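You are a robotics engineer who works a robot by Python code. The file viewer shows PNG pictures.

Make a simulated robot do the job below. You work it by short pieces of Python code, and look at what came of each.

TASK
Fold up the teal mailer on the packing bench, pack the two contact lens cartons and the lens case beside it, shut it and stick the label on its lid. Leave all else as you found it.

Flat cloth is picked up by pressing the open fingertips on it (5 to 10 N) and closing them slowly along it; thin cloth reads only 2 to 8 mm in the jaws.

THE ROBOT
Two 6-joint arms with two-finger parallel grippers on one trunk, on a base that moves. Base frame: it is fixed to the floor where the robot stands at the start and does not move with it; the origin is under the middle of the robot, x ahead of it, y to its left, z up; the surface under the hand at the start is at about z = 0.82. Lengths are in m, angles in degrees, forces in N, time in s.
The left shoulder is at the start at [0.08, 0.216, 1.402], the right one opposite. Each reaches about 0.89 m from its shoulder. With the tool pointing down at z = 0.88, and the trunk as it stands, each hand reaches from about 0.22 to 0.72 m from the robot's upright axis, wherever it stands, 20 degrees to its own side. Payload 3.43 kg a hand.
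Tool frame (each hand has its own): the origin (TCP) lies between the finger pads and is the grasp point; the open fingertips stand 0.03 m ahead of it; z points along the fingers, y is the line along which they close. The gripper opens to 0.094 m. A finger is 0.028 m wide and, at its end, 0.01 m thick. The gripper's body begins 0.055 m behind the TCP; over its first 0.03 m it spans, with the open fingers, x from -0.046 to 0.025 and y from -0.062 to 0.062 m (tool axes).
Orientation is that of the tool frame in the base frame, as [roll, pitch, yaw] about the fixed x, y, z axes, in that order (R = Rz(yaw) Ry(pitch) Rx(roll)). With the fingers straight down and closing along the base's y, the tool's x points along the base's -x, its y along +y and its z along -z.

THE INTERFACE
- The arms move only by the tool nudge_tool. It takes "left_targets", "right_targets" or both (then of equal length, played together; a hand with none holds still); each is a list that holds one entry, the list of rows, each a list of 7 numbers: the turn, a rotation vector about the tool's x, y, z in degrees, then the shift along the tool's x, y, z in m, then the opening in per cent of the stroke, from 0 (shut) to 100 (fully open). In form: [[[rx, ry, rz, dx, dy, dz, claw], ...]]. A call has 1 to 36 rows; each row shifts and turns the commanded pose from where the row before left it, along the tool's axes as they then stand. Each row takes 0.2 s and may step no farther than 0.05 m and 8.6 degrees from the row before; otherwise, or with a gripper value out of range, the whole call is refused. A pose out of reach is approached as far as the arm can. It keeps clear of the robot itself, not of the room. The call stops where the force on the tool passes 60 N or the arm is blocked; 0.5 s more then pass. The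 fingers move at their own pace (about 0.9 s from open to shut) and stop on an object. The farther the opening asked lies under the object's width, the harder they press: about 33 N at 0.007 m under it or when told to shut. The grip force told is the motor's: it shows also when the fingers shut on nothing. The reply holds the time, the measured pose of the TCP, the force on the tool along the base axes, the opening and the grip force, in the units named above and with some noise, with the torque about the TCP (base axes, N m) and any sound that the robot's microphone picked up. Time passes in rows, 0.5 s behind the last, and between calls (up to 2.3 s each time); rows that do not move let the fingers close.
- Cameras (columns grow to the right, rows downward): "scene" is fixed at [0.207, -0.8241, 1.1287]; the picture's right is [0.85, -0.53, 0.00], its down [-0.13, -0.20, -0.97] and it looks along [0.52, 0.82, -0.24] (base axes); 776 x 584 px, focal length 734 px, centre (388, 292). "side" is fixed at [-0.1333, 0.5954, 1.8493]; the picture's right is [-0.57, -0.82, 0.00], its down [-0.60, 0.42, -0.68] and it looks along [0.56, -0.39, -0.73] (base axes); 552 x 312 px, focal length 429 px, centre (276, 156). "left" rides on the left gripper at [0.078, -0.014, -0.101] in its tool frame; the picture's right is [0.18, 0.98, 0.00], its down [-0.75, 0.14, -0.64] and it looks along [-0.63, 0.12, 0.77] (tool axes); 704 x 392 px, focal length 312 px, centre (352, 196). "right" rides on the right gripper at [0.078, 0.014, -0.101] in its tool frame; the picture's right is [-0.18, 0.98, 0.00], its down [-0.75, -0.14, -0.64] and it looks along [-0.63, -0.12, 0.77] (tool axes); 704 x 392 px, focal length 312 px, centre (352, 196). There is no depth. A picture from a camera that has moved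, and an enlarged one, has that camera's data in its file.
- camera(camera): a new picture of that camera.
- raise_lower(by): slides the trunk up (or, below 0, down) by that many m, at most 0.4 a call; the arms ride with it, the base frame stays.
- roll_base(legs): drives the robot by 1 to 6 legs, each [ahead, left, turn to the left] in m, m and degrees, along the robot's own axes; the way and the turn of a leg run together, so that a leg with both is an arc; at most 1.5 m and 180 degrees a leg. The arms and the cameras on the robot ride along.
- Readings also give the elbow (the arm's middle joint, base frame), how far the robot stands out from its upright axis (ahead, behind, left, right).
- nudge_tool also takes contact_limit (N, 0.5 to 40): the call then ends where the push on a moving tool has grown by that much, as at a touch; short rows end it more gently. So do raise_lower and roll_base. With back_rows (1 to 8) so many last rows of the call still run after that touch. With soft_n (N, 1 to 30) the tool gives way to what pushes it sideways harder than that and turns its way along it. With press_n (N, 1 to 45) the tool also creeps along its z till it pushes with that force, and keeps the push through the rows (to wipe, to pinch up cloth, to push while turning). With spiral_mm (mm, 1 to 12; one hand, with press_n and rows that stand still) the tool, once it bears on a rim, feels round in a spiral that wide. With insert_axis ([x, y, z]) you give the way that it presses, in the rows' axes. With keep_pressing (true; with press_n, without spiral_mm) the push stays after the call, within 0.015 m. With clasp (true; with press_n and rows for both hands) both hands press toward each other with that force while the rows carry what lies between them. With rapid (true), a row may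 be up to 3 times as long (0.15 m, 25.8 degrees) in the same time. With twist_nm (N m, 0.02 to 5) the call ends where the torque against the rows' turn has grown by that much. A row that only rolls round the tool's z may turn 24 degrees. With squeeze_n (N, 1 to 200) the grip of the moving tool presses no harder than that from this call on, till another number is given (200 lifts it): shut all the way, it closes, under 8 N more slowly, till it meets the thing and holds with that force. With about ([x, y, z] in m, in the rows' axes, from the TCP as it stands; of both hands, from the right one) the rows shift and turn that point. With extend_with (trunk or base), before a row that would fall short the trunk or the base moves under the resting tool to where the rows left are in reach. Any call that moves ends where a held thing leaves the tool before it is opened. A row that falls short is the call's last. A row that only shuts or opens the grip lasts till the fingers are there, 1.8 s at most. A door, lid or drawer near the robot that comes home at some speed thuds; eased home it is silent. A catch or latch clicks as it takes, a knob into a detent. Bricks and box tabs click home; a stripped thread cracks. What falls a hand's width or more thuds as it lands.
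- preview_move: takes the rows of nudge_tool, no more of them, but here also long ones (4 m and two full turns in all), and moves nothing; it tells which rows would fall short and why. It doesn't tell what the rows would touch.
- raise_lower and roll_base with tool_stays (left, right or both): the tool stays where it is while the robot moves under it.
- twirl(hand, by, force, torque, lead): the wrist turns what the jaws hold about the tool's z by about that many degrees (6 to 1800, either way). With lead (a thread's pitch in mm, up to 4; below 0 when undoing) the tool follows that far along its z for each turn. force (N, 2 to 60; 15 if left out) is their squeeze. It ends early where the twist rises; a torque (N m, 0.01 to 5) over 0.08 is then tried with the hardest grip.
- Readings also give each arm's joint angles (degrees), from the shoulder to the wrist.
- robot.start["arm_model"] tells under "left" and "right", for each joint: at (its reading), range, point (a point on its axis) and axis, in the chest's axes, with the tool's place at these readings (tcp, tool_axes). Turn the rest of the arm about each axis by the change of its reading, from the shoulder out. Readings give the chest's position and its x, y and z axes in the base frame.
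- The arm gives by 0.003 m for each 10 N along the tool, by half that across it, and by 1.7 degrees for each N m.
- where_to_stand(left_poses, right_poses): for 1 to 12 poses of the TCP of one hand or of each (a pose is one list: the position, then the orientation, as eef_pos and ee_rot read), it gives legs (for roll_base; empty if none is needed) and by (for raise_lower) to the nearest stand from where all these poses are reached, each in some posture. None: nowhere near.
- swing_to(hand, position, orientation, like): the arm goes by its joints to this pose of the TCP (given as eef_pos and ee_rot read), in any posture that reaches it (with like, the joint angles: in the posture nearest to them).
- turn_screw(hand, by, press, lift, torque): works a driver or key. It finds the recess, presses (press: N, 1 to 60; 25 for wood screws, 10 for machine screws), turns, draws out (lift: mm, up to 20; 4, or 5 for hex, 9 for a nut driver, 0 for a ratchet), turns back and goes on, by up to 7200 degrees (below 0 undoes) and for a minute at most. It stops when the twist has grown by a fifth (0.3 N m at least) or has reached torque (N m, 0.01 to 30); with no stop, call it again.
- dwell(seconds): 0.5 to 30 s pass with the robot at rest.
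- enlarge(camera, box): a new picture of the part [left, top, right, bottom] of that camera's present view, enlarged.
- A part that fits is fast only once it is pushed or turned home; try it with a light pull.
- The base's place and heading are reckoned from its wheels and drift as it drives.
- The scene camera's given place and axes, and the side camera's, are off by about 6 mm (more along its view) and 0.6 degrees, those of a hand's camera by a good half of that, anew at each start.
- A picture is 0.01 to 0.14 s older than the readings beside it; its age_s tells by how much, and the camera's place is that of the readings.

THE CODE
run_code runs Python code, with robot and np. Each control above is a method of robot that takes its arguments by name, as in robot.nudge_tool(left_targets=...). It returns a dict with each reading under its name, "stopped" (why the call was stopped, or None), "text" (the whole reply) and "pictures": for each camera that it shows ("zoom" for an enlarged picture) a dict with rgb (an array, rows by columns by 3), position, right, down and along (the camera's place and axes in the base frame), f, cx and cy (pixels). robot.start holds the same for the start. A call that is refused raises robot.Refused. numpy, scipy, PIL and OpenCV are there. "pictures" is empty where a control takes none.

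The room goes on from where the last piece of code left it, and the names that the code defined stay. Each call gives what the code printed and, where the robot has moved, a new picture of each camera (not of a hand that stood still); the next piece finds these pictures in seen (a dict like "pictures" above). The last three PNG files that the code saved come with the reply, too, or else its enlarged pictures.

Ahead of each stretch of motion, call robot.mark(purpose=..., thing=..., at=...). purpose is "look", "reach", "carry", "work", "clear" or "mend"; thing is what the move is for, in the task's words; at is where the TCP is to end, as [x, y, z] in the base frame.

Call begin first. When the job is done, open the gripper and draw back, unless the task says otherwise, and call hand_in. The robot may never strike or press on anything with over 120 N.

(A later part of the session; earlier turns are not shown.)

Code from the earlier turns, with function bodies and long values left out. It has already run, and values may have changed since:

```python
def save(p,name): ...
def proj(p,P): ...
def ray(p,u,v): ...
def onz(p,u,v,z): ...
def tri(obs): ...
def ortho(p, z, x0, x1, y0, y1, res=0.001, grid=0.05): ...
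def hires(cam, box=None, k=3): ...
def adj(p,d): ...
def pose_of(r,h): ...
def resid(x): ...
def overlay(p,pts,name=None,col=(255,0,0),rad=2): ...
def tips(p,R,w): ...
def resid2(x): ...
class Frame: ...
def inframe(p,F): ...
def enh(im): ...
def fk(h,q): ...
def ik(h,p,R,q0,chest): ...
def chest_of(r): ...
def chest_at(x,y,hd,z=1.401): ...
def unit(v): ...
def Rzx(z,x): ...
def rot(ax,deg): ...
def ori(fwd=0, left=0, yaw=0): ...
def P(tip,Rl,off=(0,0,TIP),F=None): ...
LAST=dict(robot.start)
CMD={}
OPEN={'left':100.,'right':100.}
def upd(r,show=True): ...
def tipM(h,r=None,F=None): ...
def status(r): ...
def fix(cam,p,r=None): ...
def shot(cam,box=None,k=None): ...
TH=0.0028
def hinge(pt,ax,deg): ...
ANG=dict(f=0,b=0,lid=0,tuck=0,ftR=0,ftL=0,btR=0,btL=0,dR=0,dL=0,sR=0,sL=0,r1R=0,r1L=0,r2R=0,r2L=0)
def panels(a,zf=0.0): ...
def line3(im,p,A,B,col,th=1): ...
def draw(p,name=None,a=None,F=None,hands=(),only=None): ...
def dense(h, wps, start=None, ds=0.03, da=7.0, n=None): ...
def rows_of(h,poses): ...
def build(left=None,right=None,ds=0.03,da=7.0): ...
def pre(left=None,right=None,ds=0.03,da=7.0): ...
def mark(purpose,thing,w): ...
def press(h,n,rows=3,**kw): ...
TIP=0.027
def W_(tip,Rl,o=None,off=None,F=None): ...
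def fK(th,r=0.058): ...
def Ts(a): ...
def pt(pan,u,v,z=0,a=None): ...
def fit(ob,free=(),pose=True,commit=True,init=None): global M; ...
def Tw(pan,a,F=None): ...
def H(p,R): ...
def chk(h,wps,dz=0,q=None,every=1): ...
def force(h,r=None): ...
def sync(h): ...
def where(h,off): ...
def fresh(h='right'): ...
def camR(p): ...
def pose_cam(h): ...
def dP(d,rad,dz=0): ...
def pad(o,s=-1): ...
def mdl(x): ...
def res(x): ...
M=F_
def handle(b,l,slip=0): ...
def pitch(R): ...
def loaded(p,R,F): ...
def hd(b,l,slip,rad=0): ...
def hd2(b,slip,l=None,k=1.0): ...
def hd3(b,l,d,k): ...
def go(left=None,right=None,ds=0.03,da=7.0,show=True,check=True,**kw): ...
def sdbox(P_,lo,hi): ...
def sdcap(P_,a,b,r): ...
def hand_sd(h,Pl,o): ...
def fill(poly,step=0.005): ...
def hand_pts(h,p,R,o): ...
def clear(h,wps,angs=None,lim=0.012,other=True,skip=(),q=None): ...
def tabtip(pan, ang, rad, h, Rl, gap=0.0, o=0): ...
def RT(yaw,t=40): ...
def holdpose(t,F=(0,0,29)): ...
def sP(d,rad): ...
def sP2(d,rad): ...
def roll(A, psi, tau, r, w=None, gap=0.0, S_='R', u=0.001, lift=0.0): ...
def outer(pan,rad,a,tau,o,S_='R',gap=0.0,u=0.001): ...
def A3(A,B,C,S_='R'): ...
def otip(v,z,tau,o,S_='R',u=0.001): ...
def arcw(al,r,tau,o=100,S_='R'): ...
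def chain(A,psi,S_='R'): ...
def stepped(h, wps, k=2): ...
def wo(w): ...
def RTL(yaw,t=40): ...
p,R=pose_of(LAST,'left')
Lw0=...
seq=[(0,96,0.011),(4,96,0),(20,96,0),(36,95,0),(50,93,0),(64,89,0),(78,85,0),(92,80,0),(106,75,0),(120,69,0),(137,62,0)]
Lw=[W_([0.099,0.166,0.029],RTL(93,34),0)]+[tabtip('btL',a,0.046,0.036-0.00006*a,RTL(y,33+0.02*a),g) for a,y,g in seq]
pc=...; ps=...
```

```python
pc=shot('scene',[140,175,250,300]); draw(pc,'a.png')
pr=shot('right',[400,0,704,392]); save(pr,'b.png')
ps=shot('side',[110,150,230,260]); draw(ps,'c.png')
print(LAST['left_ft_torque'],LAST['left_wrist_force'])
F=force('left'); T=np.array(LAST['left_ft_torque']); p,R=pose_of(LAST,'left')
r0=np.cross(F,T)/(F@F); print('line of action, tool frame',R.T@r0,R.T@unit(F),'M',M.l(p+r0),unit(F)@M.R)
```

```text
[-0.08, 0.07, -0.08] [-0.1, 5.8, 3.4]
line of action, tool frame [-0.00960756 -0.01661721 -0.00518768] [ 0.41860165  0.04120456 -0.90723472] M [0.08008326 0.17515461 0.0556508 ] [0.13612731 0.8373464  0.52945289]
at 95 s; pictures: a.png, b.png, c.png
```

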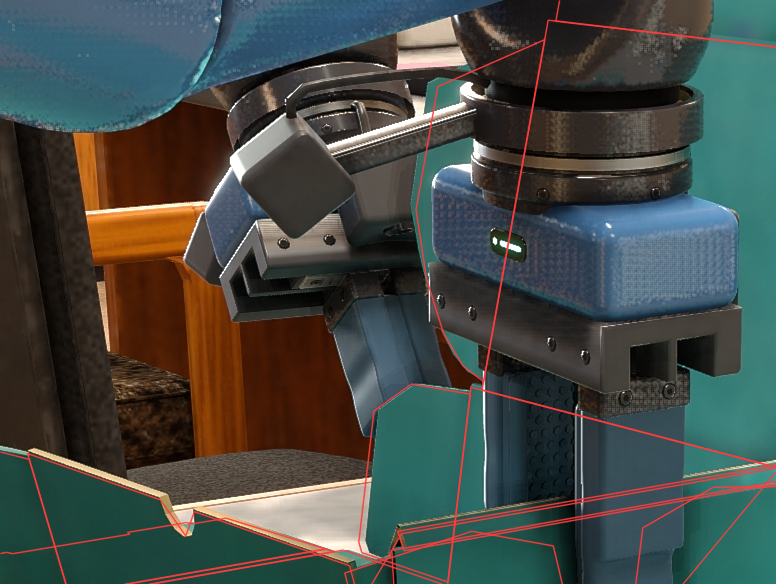

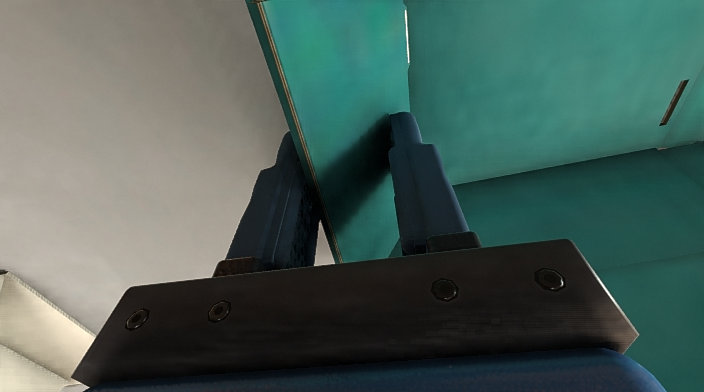

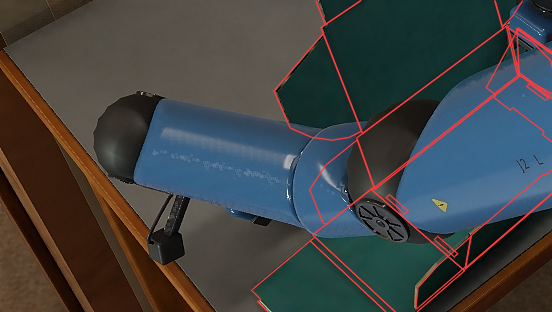

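```python
Rl=RTL(95,34)
def tabtip2(pan,ang,rad,h,Rl,gap=0.0):
    # the tip's upper corner on the tab's side is put at (rad,h)
    a=dict(ANG,**{pan:ang}); s=-1 if pan[2]=='R' else 1; su=1 if pan[0]=='b' else -1
    T=Ts(a)[pan]; c=(T@[su*(0.069+h),s*(0.1045+rad),-TH,1])[:3]; n=T[:3,2]
    cs=np.array([[sx*.013,sy*.0085,TIP] for sx in(-1,1) for sy in(-1,1)]); d=(cs@Rl.T)@n
    wgt=np.exp((d-d.max())/0.002)*(cs[:,0]<0); cc=(cs*wgt[:,None]).sum(0)/wgt.sum()
    return W_(c-n*(gap+d.max()-(Rl@cc)@n),Rl,0,cc)
seq=[(0,95,0.008,.056),(6,95,0,.055),(20,95,0,.053),(36,95,0,.050),(50,93,0,.048),(64,89,0,.047),(78,85,0,.047),(92,80,0,.047),(106,75,0,.047),(120,69,0,.047),(137,62,0,.047)]
Lw=[tabtip2('btL',a,rad,0.038-0.00007*a,RTL(y,34),g) for a,y,g,rad in seq]
print(np.round(M.l(Lw[0][0]+Lw[0][1]@[0,0,TIP]),4))
clear('left',Lw[:5],[{'btL':a} for a,y,g,rad in seq[:5]])
mark('mend','teal mailer',Lw[0])
r=go(Lw[:1],None,ds=0.008,da=8)
if np.linalg.norm(force('left'))<2:
    mark('work','teal mailer',Lw[-1])
    r=go(Lw[1:],None,ds=0.016,da=8)
    ps=shot('side',[140,105,320,290],5); draw(ps,'b.png',dict(ANG,btL=137))
    pc=shot('scene',[80,190,360,380],4); draw(pc,'a.png',dict(ANG,btL=137))
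```

```text
[0.0949 0.1705 0.0268]
0 q [  15   35    0   37   31  -87 -118]  low 26 fing-btL 6
1 q [  15   31    0   45   31  -90 -117]  low 28 fing-btL -1
2 q [  15   27    0   51   31  -92 -115]  low 30 fing-btL 1
3 q [  15   24    0   56   31  -94 -114]  low 31 fing-btL 1
4 q [  14   21    0   61   32  -94 -111]  low 31 fing-btL 2
left err mm [-2.   3.  -5.2] deg 0.5
t 95.9 stopped: None
  left tipM [ 92.7 173.5  21.6] rot [-179.4, 34.0, 97.8] F(M) [0.3 0.4 0.9] w 0.0001 g 25.7 q [  15   35    0   35   31  -86 -119]
  right tipM [  0.8 -90.4  39.4] rot [175.2, 0.1, -167.9] F(M) [-0.7 -1.1  5.2] w 0.036 g 2.2 q [-23  10   0  85   4 -93  26]
  >> left joints allow a turn about the tool's z of: [50.0, -290.0]
left err mm [-2.7  0.5 -2.8] deg 0.9
t 98.3 stopped: None
  left tipM [27.1 77.9 22.7] rot [-179.1, 33.7, 131.1] F(M) [-1.8  1.2 -0.2] w 0.0001 g 25.6 q [  6   3   0  85  33 -77 -74]
  right tipM [  1.5 -90.   37. ] rot [175.2, 0.1, -167.9] F(M) [-0.3 -1.2  4.2] w 0.0352 g 2.1 q [-23  10   0  85   4 -93  26]
  >> left joints allow a turn about the tool's z of: [90.0, -240.0]
at 98 s; pictures: scene, left, side, b.png, a.png
```

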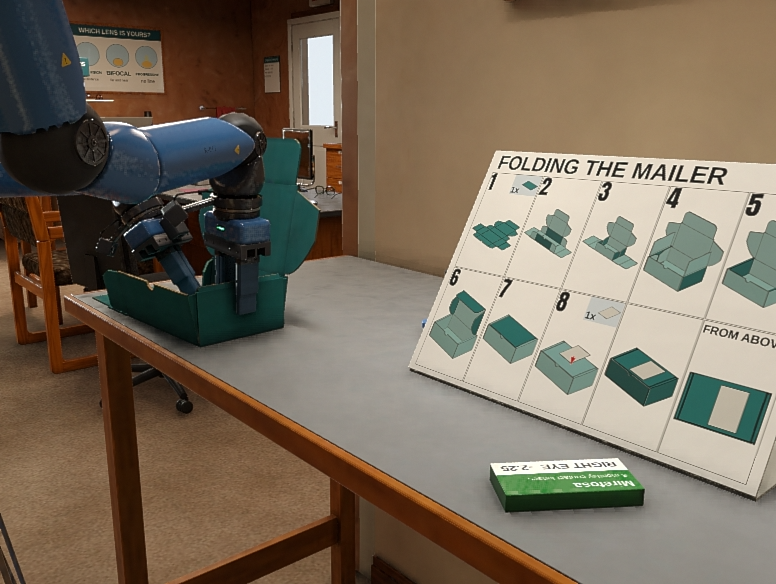

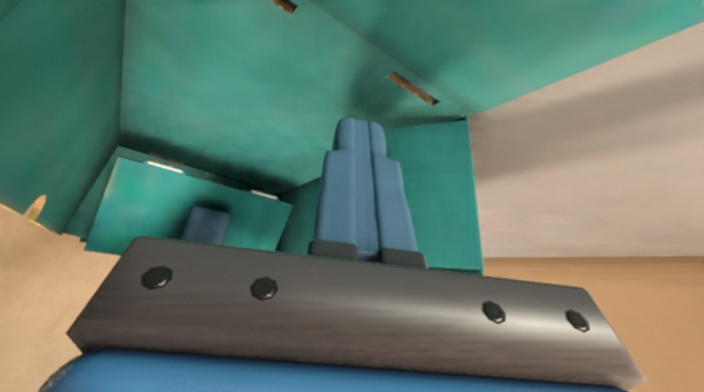

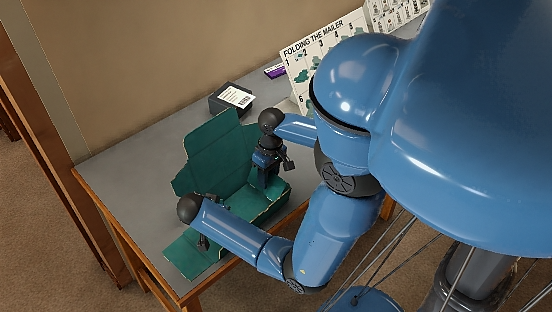

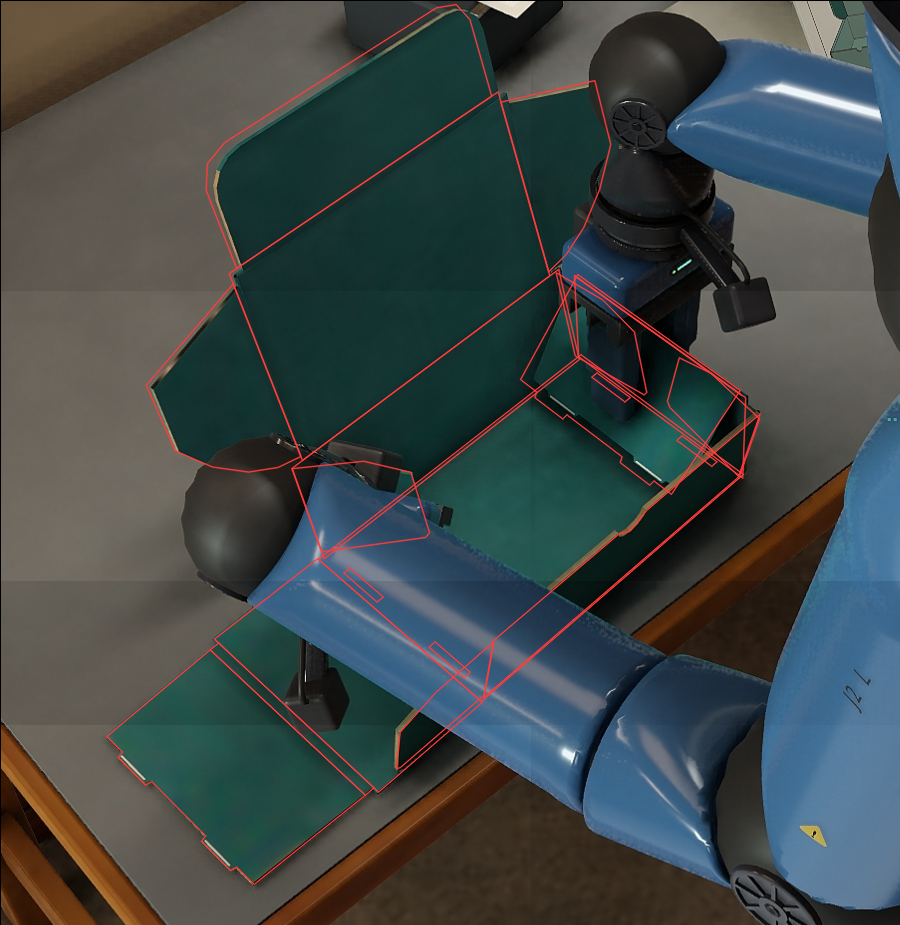

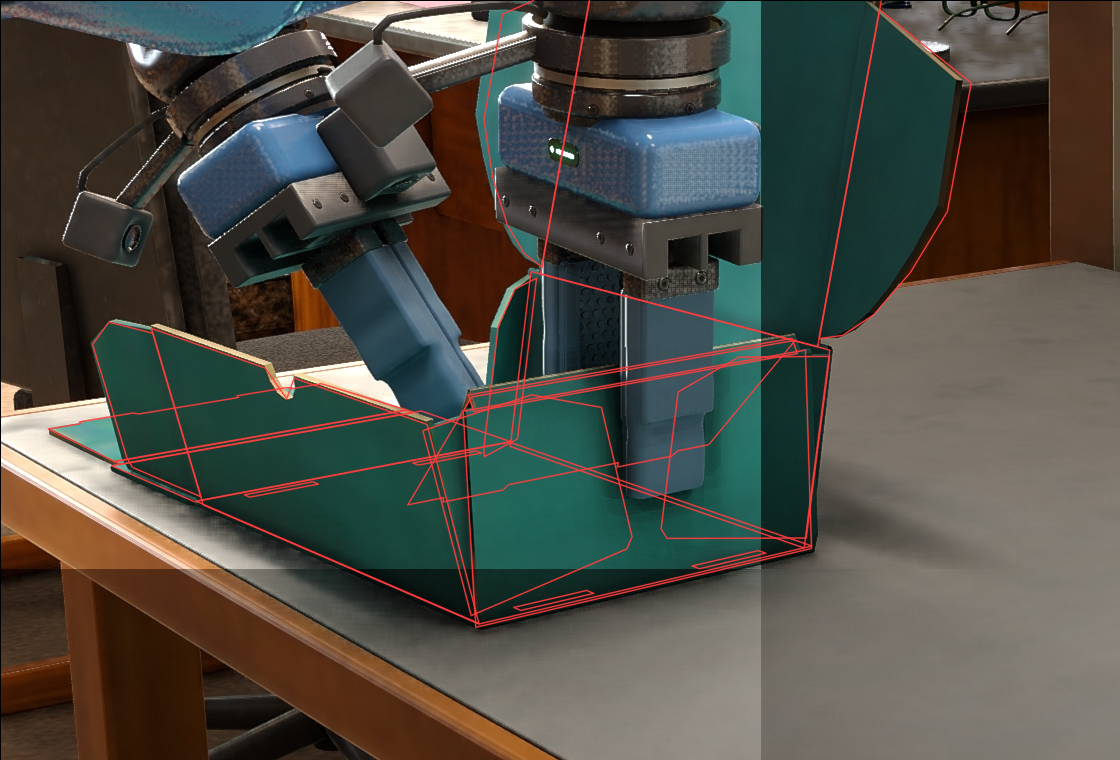

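```python
ANG.update(btL=90,b=80,f=79)
CMD['left']=pose_of(LAST,'left')
seq=[(0,80,0.009,.055),(6,80,0,.054),(20,80,0,.052),(35,81,0,.05),(50,83,0,.048),(65,86,0,.047),(80,89,0,.047),(95,92,0,.047),(109,95,0,.047),(122,98,0,.047),(136,100,0,.047)]
Lf=[tabtip2('ftL',a,rad,0.034-0.00004*a,RTL(y,38-0.03*a),g) for a,y,g,rad in seq]
Lw=[W_([0.022,0.1,0.028],RTL(68,35),0),W_([0.015,0.13,0.033],RTL(74,37),0),W_([-0.02,0.172,0.045],RTL(80,38),0),W_([-0.06,0.193,0.05],RTL(82,38),0),W_([-0.095,0.192,0.044],RTL(82,38),0),W_([-0.104,0.178,0.032],RTL(80,38),0),Lf[0]]
clear('left',Lw+Lf[1:],[{}]*len(Lw)+[{'ftL':a} for a,y,g,rad in seq[1:]])
mark('reach','teal mailer',Lw[-1])
r=go(Lw,None,ds=0.03)
if np.linalg.norm(force('left'))<2:
    mark('work','teal mailer',Lf[-1])
    r=go(Lf[1:],None,ds=0.016,da=8)
    ps=shot('side',[140,105,320,290],5); draw(ps,'b.png',dict(ANG,ftL=136))
    pl=shot('left',[0,0,704,320],2); draw(pl,'a.png',dict(ANG,ftL=136))
```

```text
0 q [ 10   4   0  84  35 -83 -84]  low 27 fing-btL -5
1 q [ 16   6   0  81  37 -89 -94]  low 32 
2 q [  23    6    0   83   37  -99 -103]  low 44 
3 q [  29    2    0   88   36 -105 -109]  low 49 
4 q [  32   -2    0   92   35 -106 -111]  low 43 
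5 q [  31   -5    0   93   35 -103 -110]  low 31 
6 q [  29   -5    0   91   36 -100 -109]  low 21 fing-ftL 7
7 q [  27   -3    0   89   36  -99 -108]  low 23 fing-ftL 0
8 q [  25   -2    0   89   36  -98 -106]  low 25 fing-ftL 0
9 q [  23    0    0   88   36  -98 -105]  low 27 fing-ftL 1
10 q [  21    1    0   87   35  -98 -105]  low 28 fing-ftL 2
11 q [  18    2    0   85   35  -98 -105]  low 29 fing-ftL 1
12 q [  16    4    0   84   34  -98 -106]  low 29 fing-ftL 1
13 q [  13    6    0   82   34  -98 -106]  low 29 fing-ftL 1
14 q [  11    7    0   80   33  -98 -107]  low 28 fing-ftL 1
15 q [   9    7    0   80   33  -98 -108]  low 27 fing-ftL 1
16 q [   7    7    0   80   32  -98 -108]  low 25 fing-ftL 1
left err mm [105.6 -32.4  14. ] deg 4.9
t 99.7 stopped: stopped in row 5 (right hand): the held thing left the tool; the commanded pose is now the measured one
  left tipM [ 11.2 136.3  35.8] rot [179.6, 37.4, 116.9] F(M) [0.6 0.3 0.9] w 0.0001 g 25.5 q [ 17   7   0  80  37 -90 -96]
  right tipM [  1.5 -90.   36.5] rot [174.8, -0.1, -168.0] F(M) [-0.5  1.2  3. ] w 0.0348 g 1.0 q [-23  10   0  85   5 -93  26]
  >> left joints allow a turn about the tool's z of: [70.0, -260.0] | stopped in row 5 (right hand): the held thing left the tool; the commanded pose is now the measured one
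left err mm [-0.3  0.9 -1.7] deg 0.4
t 103.3 stopped: None
  left tipM [-31.5  81.7  24.1] rot [-179.8, 34.1, 92.7] F(M) [ 0.1  0.6 -0.3] w 0.0001 g 26.1 q [   8    7    0   80   32  -98 -108]
  right tipM [  1.4 -89.7  36.7] rot [175.0, 0.0, -168.0] F(M) [ 0.7 -0.7  0.6] w 0.035 g 1.0 q [-23  10   0  85   5 -93  26]
  >> left joints allow a turn about the tool's z of: [60.0, -280.0]
at 103 s; pictures: scene, left, side, b.png, a.png
```

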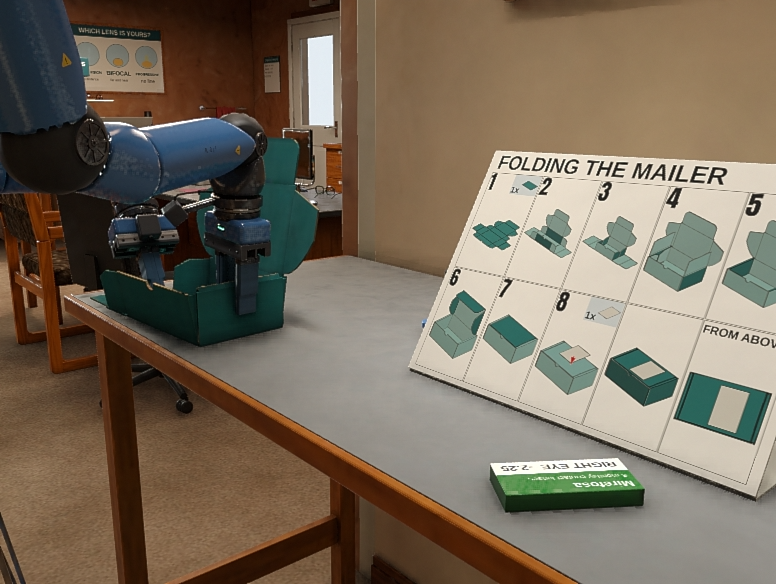

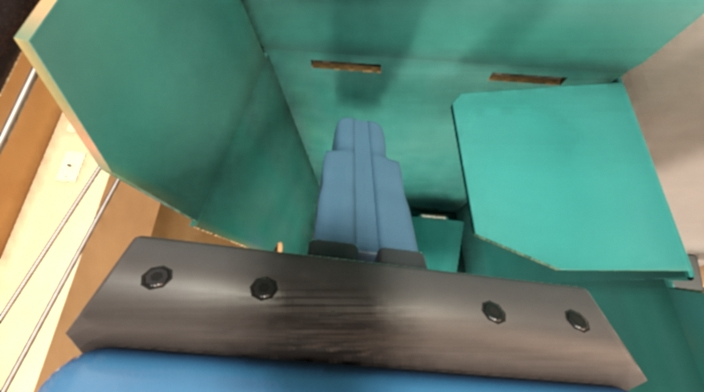

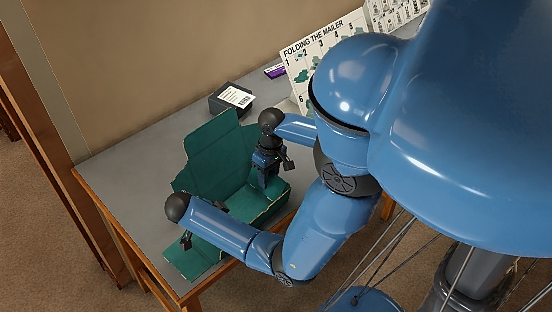

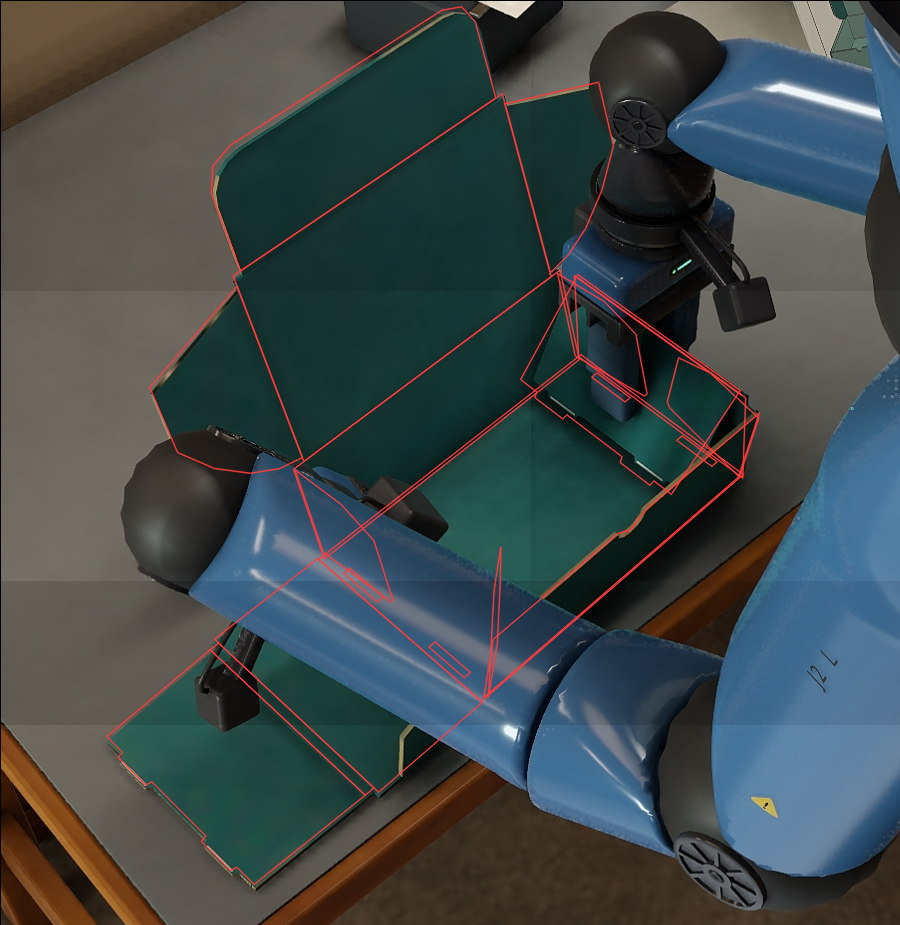

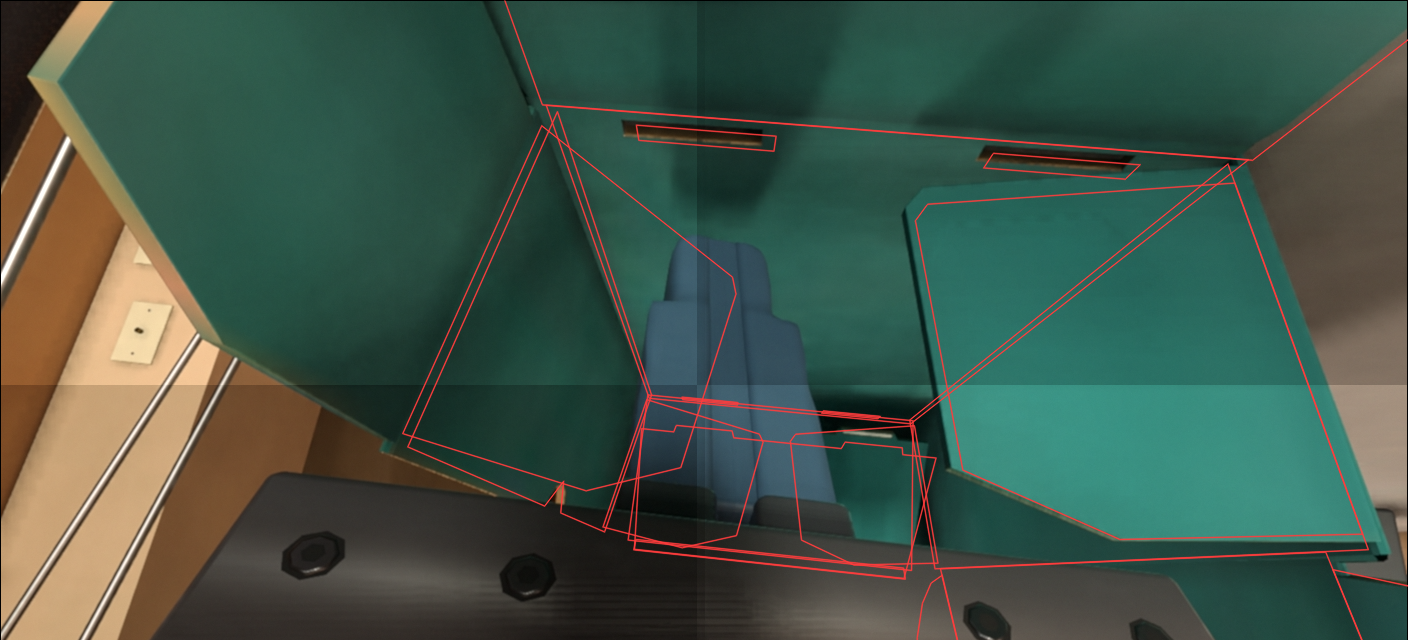

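```python
pc=shot('scene',[90,240,330,360],5); save(pc,'a.png')
save(ps,'b.png'); pr=shot('right',[100,0,704,300],2); save(pr,'c.png')
```

```text
at 103 s; pictures: a.png, b.png, c.png
```

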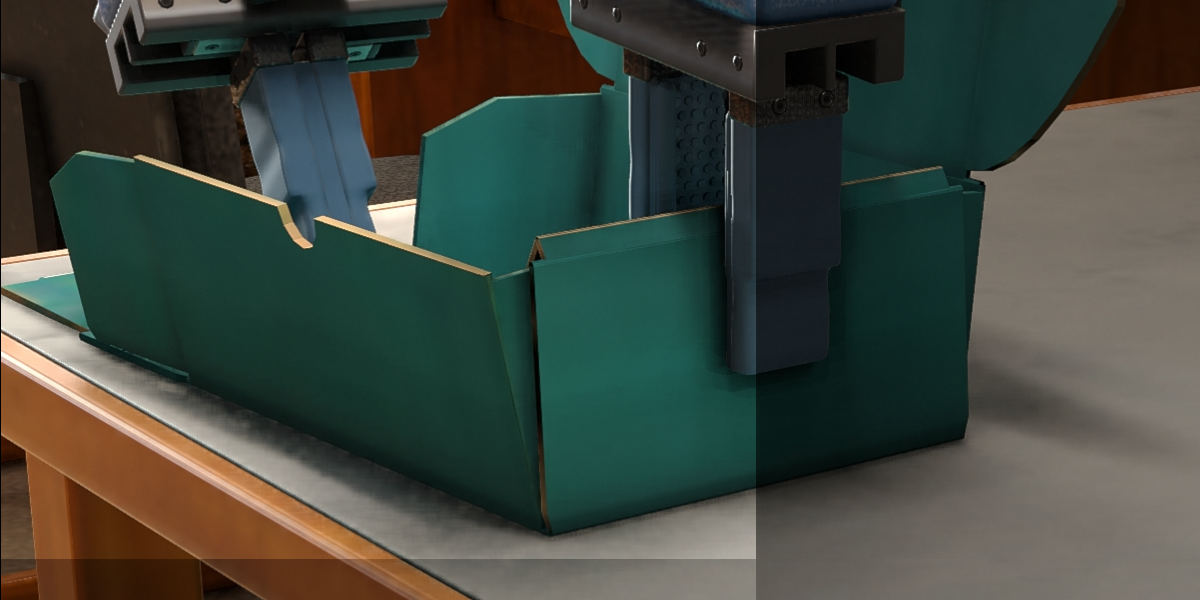

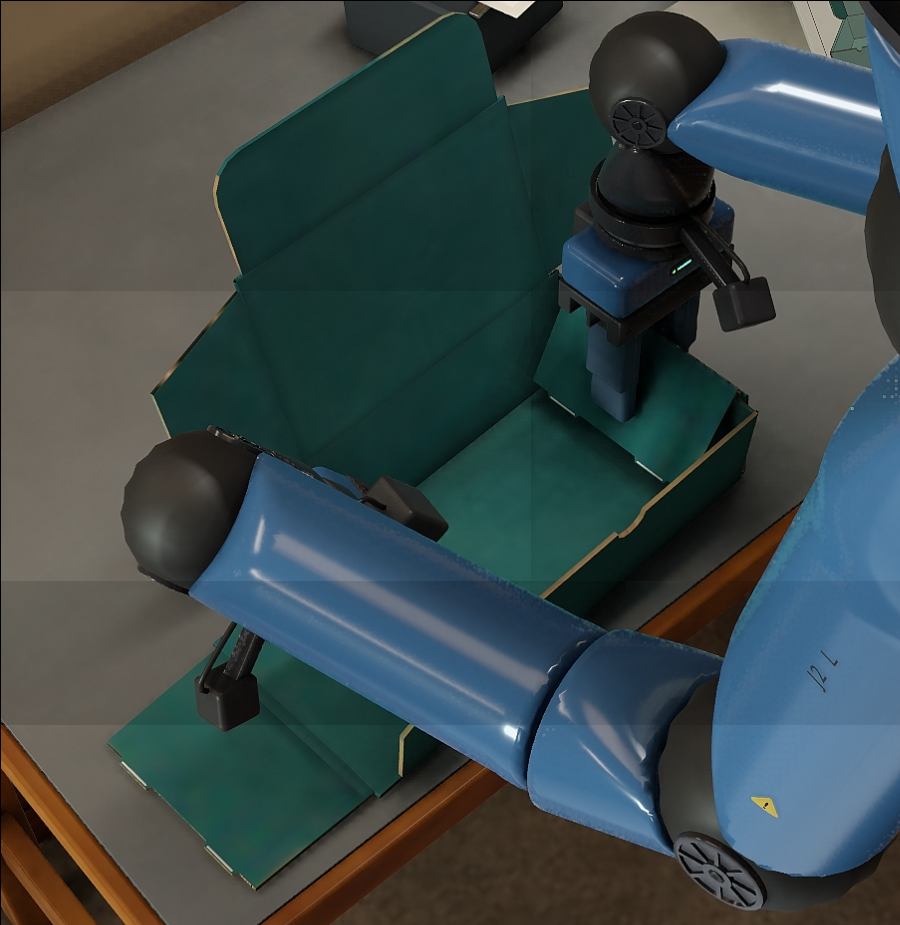

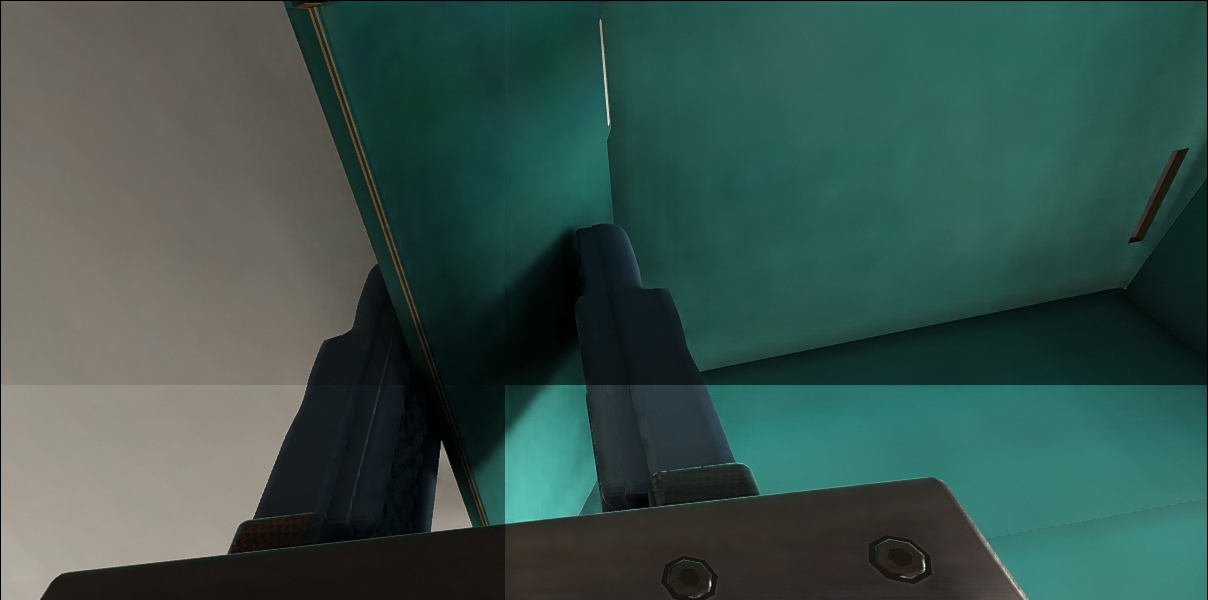

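```python
fit([(pc,'f',(-.143,-.1045,-TH),(486,276)),(pc,'f',(-.143,.1045,-TH),(134,157)),(pc,'ftL',(-.1255,.169,-TH),(51,181)),(pc,'sR',(-.0698,-.1075,-TH),(551,534)),(pc,'sR',(.0698,-.1075,-TH),(965,438)),(pc,'btL',(.1255,.169,0),(425,136)),(pc,'btL',(.139,.145,0),(497,98)),(pc,'b',(.1435,-.1045,-TH),(985,184)),
(ps,'r2L',(.063,.262,0),(107,742)),(ps,'r2L',(-.063,.262,0),(256,886)),(ps,'dL',(.248,.1625,0),(154,395)),(ps,'lid',(.277,-.097,0),(504,98)),(ps,'lid',(.277,.097,0),(238,280)),(ps,'r2R',(.063,-.262,-TH),(535,382)),(ps,'f',(-.143,-.1045,-TH),(758,412))],free=['b','lid','f','btL','ftL','r2R'],init=dict(r1R=10,r2R=130))
_go2=go
def go(*a,**k):
    ok=k.pop('allow',False); r=_go2(*a,**k)
    if (r['stopped'] and not ok and 'contact_limit' not in k) or 'out of reach' in r['text']: raise RuntimeError('STOP: '+str(r['stopped']))
    return r
CMD['right']=pose_of(LAST,'right'); CMD['left']=pose_of(LAST,'left')
wR=otip(0.1065,0.028,4,wo(0.028))
Lf=[tabtip2('ftL',a,rad,0.034-0.00004*a,RTL(y,38-0.03*a),g) for a,y,g,rad in seq]
Lw=[W_([-0.028,0.115,0.03],RTL(95,35),0),W_([-0.032,0.16,0.042],RTL(88,37),0),W_([-0.06,0.195,0.048],RTL(83,38),0),W_([-0.095,0.194,0.044],RTL(81,38),0),W_([-0.104,0.18,0.032],RTL(80,38),0),Lf[0]]
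clear('left',Lw)
mark('mend','teal mailer',wR)
r=go(None,[wR,wR,wR],ds=0.006)
mark('reach','teal mailer',Lw[-1])
r=go(Lw,None,ds=0.03)
pl=shot('left',[0,0,704,320],2); draw(pl,'a.png')
```

```text
pose [0.5337 0.2404 0.8253] 12.71 shift [-0.9  1.3  0. ] {'b': 80.3, 'lid': -2.4, 'f': 81.7, 'btL': 88.4, 'ftL': -2.3, 'r2R': 135.4}
res mm [ 0.1  0.7  0.9  0.8  0.2  0.8 -0.7  0.5  0.3 -0.5  0.   0.2 -0.1  0.1  0.3  0.9  0.2 -0.1  0.2  1.5 -0.6 -0.3  0.6 -0.  -0.6  1.3 -0.1 -1.8 -0.1  0.9]
0 q [  13    7    0   81   33  -99 -109]  low 29 
1 q [  22    6    0   83   35 -102 -108]  low 41 
2 q [  29    3    0   87   35 -105 -110]  low 47 
3 q [  33   -2    0   92   35 -105 -111]  low 43 
4 q [  32   -5    0   93   35 -103 -110]  low 31 
5 q [  29   -4    0   91   36 -100 -109]  low 21 fing-ftL 6
right err mm [ 0.1 -1.3  4.2] deg 0.1
t 104.5 stopped: None
  left tipM [-30.1  80.2  24.6] rot [-179.8, 34.1, 92.7] F(M) [-0.7  0.1 -0.4] w 0.0001 g 25.6 q [   8    7    0   80   32  -98 -108]
  right tipM [  1.2 -93.7  33.1] rot [175.9, 0.1, -167.3] F(M) [-2.2 -1.7  8.7] w 0.0299 g 15.1 q [-23  10   0  84   4 -92  25]
  >> right joints allow a turn about the tool's z of: [140.0, -190.0]
left err mm [ 0.6 -2.   2.1] deg 0.5
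t 107.5 stopped: stopped in row 10 (right hand): the held thing left the tool; the commanded pose is now the measured one
  left tipM [-93.8 166.   24.9] rot [179.7, 38.2, 112.2] F(M) [0.2 0.1 0.4] w 0.0001 g 25.5 q [  29   -5    0   91   36 -100 -109]
  right tipM [  0.6 -94.5  31.4] rot [175.9, 0.1, -167.5] F(M) [-0.2  0.1  0.8] w 0.0275 g 1.7 q [-23  10   0  84   4 -92  26]
  >> left joints allow a turn about the tool's z of: [60.0, -280.0] | stopped in row 10 (right hand): the held thing left the tool; the commanded pose is now the measured one
Traceback (most recent call last):
  File "code77", line 17, in <module>
    r=go(Lw,None,ds=0.03)
  File "code77", line 7, in go
    if (r['stopped'] and not ok and 'contact_limit' not in k) or 'out of reach' in r['text']: raise RuntimeError('STOP: '+str(r['stopped']))
                                                                                              ^^^^^^^^^^^^^^^^^^^^^^^^^^^^^^^^^^^^^^^^^^^^^^
RuntimeError: STOP: stopped in row 10 (right hand): the held thing left the tool; the commanded pose is now the measured one
at 108 s; pictures: scene, right, left, side
```

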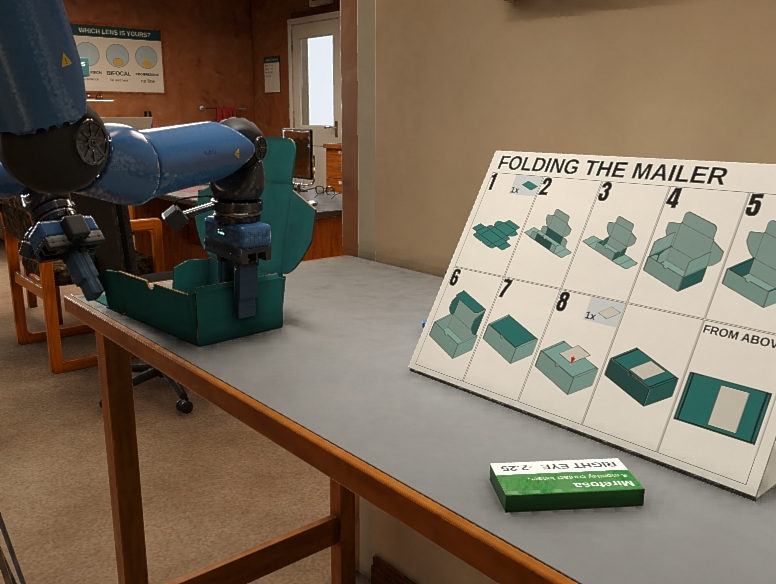

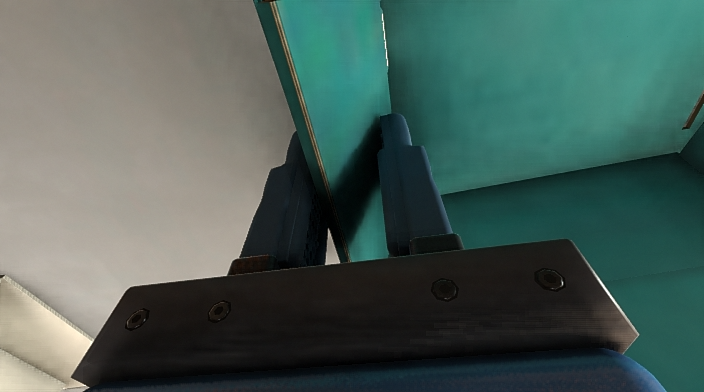

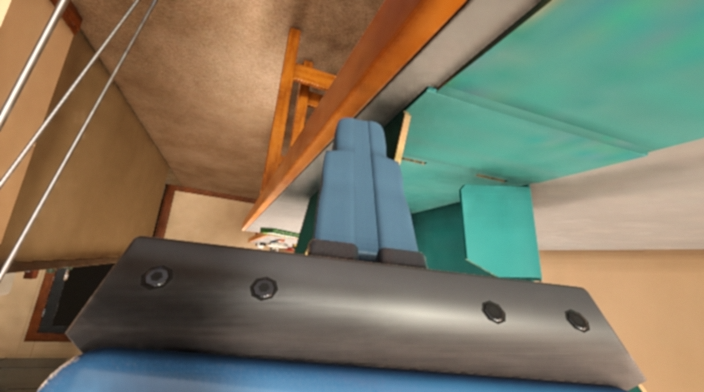

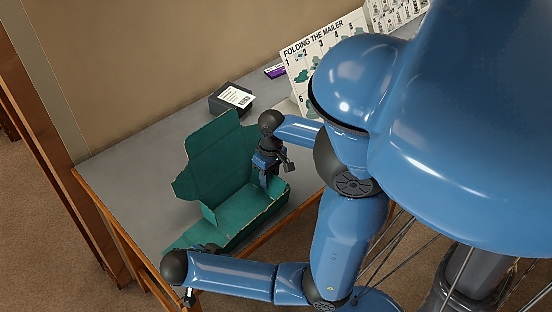

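```python
CMD['right']=pose_of(LAST,'right')
w1=otip(0.1085,0.028,2.5,wo(0.022)); w2=otip(0.109,0.025,1,wo(0.016))
mark('work','teal mailer',w2)
r=go(None,stepped('right',[w1],2)+[w1]*6,ds=0.006,allow=True)
pc=shot('scene',[170,260,320,360],6); save(pc,'a.png')
pr=shot('right',[200,0,500,280]); save(pr,'b.png')
pl=shot('left',[390,150,560,290]); save(pl,'c.png')
```

```text
right err mm [ 1.4 -1.2  1.5] deg 0.8
t 109.8 stopped: stopped in row 8 (right hand): the held thing left the tool; the commanded pose is now the measured one
  left tipM [-93.8 165.8  24.9] rot [179.7, 38.2, 112.2] F(M) [ 1.  -0.2  0. ] w 0.0001 g 25.5 q [  29   -5    0   91   36 -100 -109]
  right tipM [  2.5 -98.4  30. ] rot [176.8, 0.1, -167.0] F(M) [ 0.4 -0.3 -0.1] w 0.0227 g 5.5 q [-23  10   0  83   3 -92  25]
  >> right joints allow a turn about the tool's z of: [140.0, -190.0] | stopped in row 8 (right hand): the held thing left the tool; the commanded pose is now the measured one
at 110 s; pictures: scene, right, side, a.png, b.png, c.png
```

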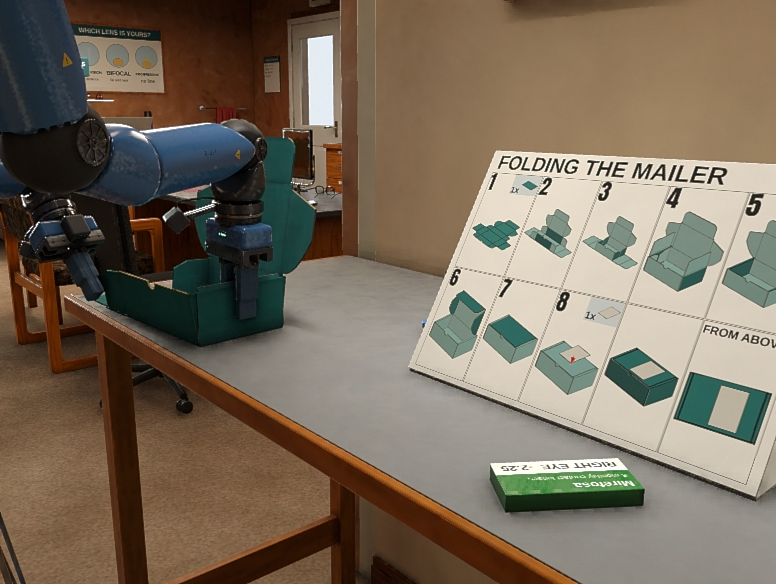

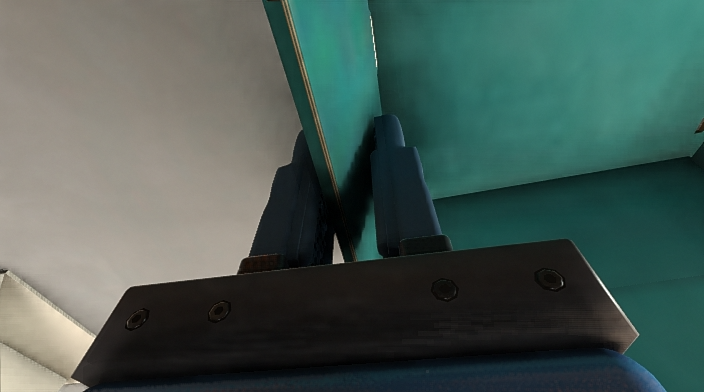

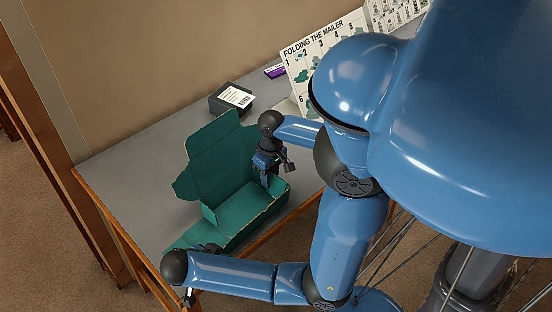

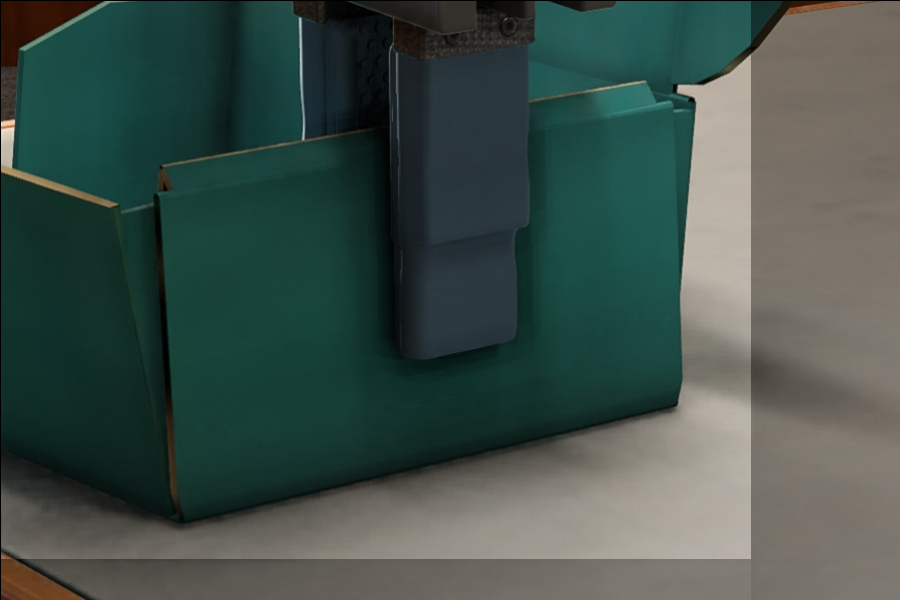

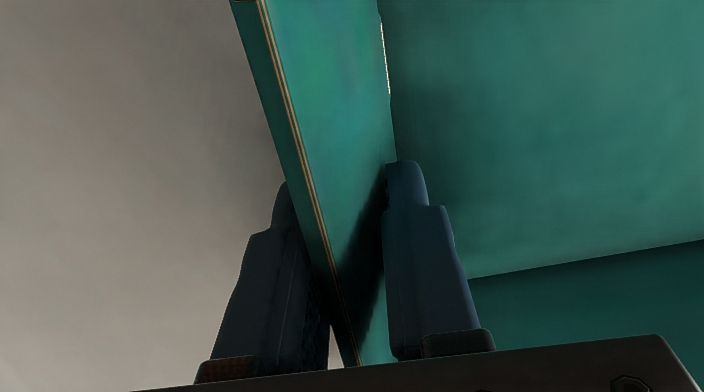

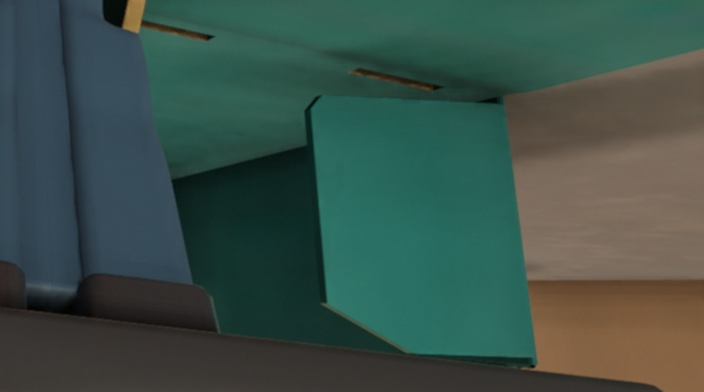

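```python
import inspect
p=shot('right'); save(p,'a.png')
p2=shot('scene',[20,190,420,490],2); save(p2,'b.png')
p3=shot('left'); save(p3,'c.png')
```

```text
at 110 s; pictures: a.png, b.png, c.png
```

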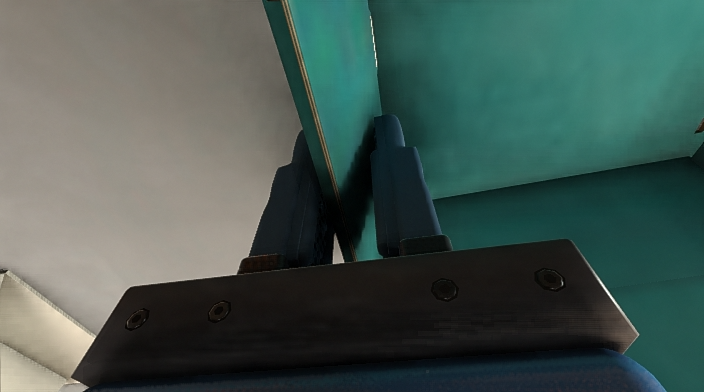

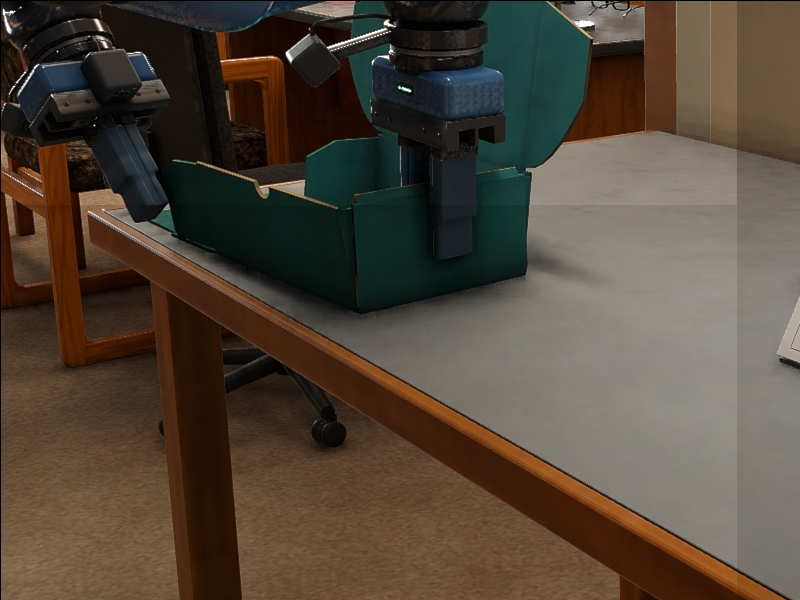

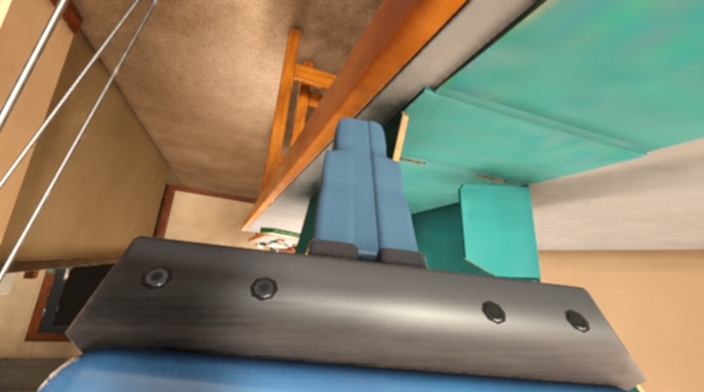

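```python
print(where('right',pad(LAST['right_width']/0.00094,-1)), where('right',pad(LAST['right_width']/0.00094,1)))
w2=otip(0.1095,0.025,1,wo(0.016))
w3=otip(0.1092,0.022,0,0); w3=(W_([0.001,-0.1047,0.022],ori(0,0),0))
mark('work','mailer right side wall',w3)
wps=stepped('right',[w2],2)+stepped('right',[w2],1)[:0]
CM=CMD['right']
r=go(None,[wps[0],wps[1],(w2[0],w2[1],w2[2]),( (w2[0]+w3[0])/2,w3[1],0),w3,w3,w3,w3],allow=True)
print(r['text'])
```

```text
[   2.5 -110.2   29.4] [  2.4 -86.5  30.7]
right err mm [-0.   3.3  2.4] deg 0.3
t 111.9 stopped: None
  left tipM [-94.9 165.9  24.3] rot [179.6, 38.2, 112.1] F(M) [-0.8 -0.3 -0.8] w 0.0001 g 26.1 q [  29   -5    0   91   36 -100 -109]
  right tipM [   1.1 -101.4   24.4] rot [-180.0, 0.3, -167.2] F(M) [-1.8  3.1  9.4] w 0.013 g 29.6 q [-24  11   0  82   0 -93  26]
  >> right joints allow a turn about the tool's z of: [140.0, -190.0]
time: 111.9
left_eef_pos: [0.3981, 0.3967, 0.8708]
left_ee_rot: [179.6, 38.2, 112.1]
left_wrist_force: [-0.7, -0.5, -0.8]
left_mean force: [-0.16, -0.14, 0.11]
left_ft_torque: [0.02, 0.0, -0.01]
left_width: 0.0001
left_finger_force: 26.1
left_joint angles: [28.7, -4.8, 0.0, 91.0, 35.8, -99.7, -109.4]
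left_elbow: [0.1247, 0.2985, 1.0884]
right_eef_pos: [0.5569, 0.1417, 0.8767]
right_ee_rot: [-180.0, 0.3, -167.2]
right_wrist_force: [-2.4, 2.6, 9.4]
right_mean force: [-2.47, 2.94, 10.14]
right_ft_torque: [0.05, 0.02, 0.0]
right_width: 0.013
right_finger_force: 29.6
right_joint angles: [-24.1, 10.8, 0.0, 82.1, -0.1, -92.7, 26.1]
right_elbow: [0.3075, -0.0604, 1.102]
right joints allow a turn about the tool's z of: [140.0, -190.0]
trunk travel left (down, up): [-0.785, 0.055]
robot x, y, heading: [0.0963, 0.0636, 14.9]
stands out: [0.516, 0.397, 0.435, 0.374]
chest position: [0.0941, 0.0634, 1.4531]
chest axes: [[0.9668, 0.2557, 0.0009], [-0.2557, 0.9668, -0.0005], [-0.001, 0.0003, 1.0]]
at 112 s; pictures: scene, right, side
```

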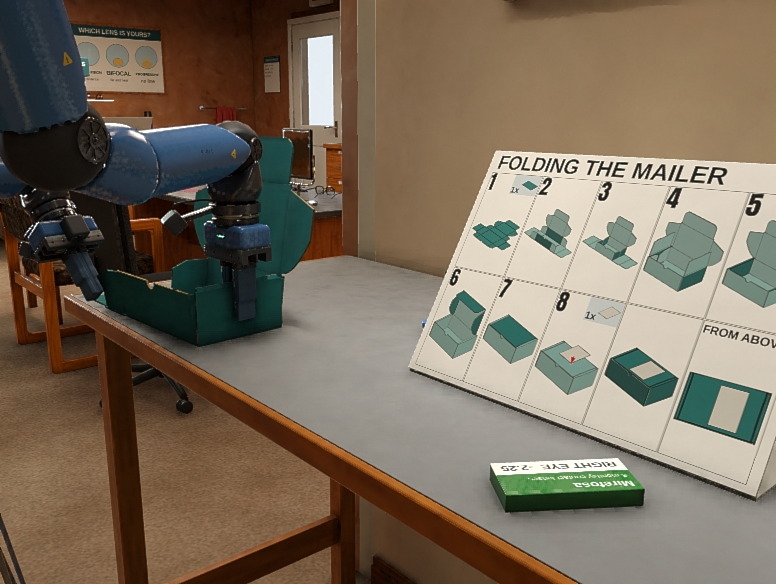

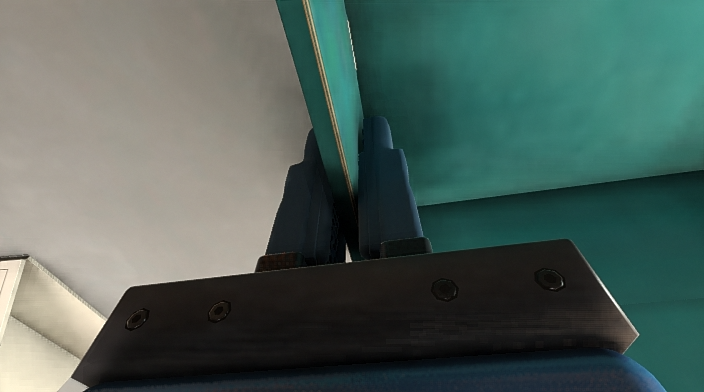

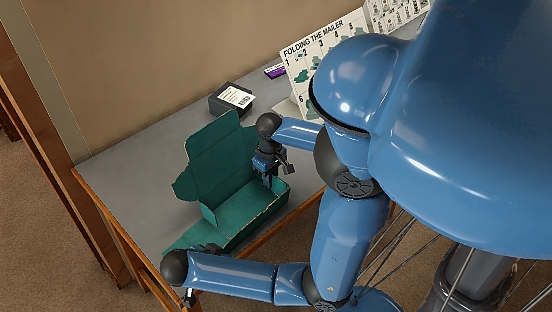

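```python
ANG.update(r1R=70,r2R=105)
p=shot('right',[250,0,450,130]); save(p,'a.png'); 
p2=shot('scene',[170,250,310,355]); save(p2,'b.png')
p3=shot('side',[225,150,305,215],6); save(p3,'c.png')
```

```text
at 112 s; pictures: a.png, b.png, c.png
```

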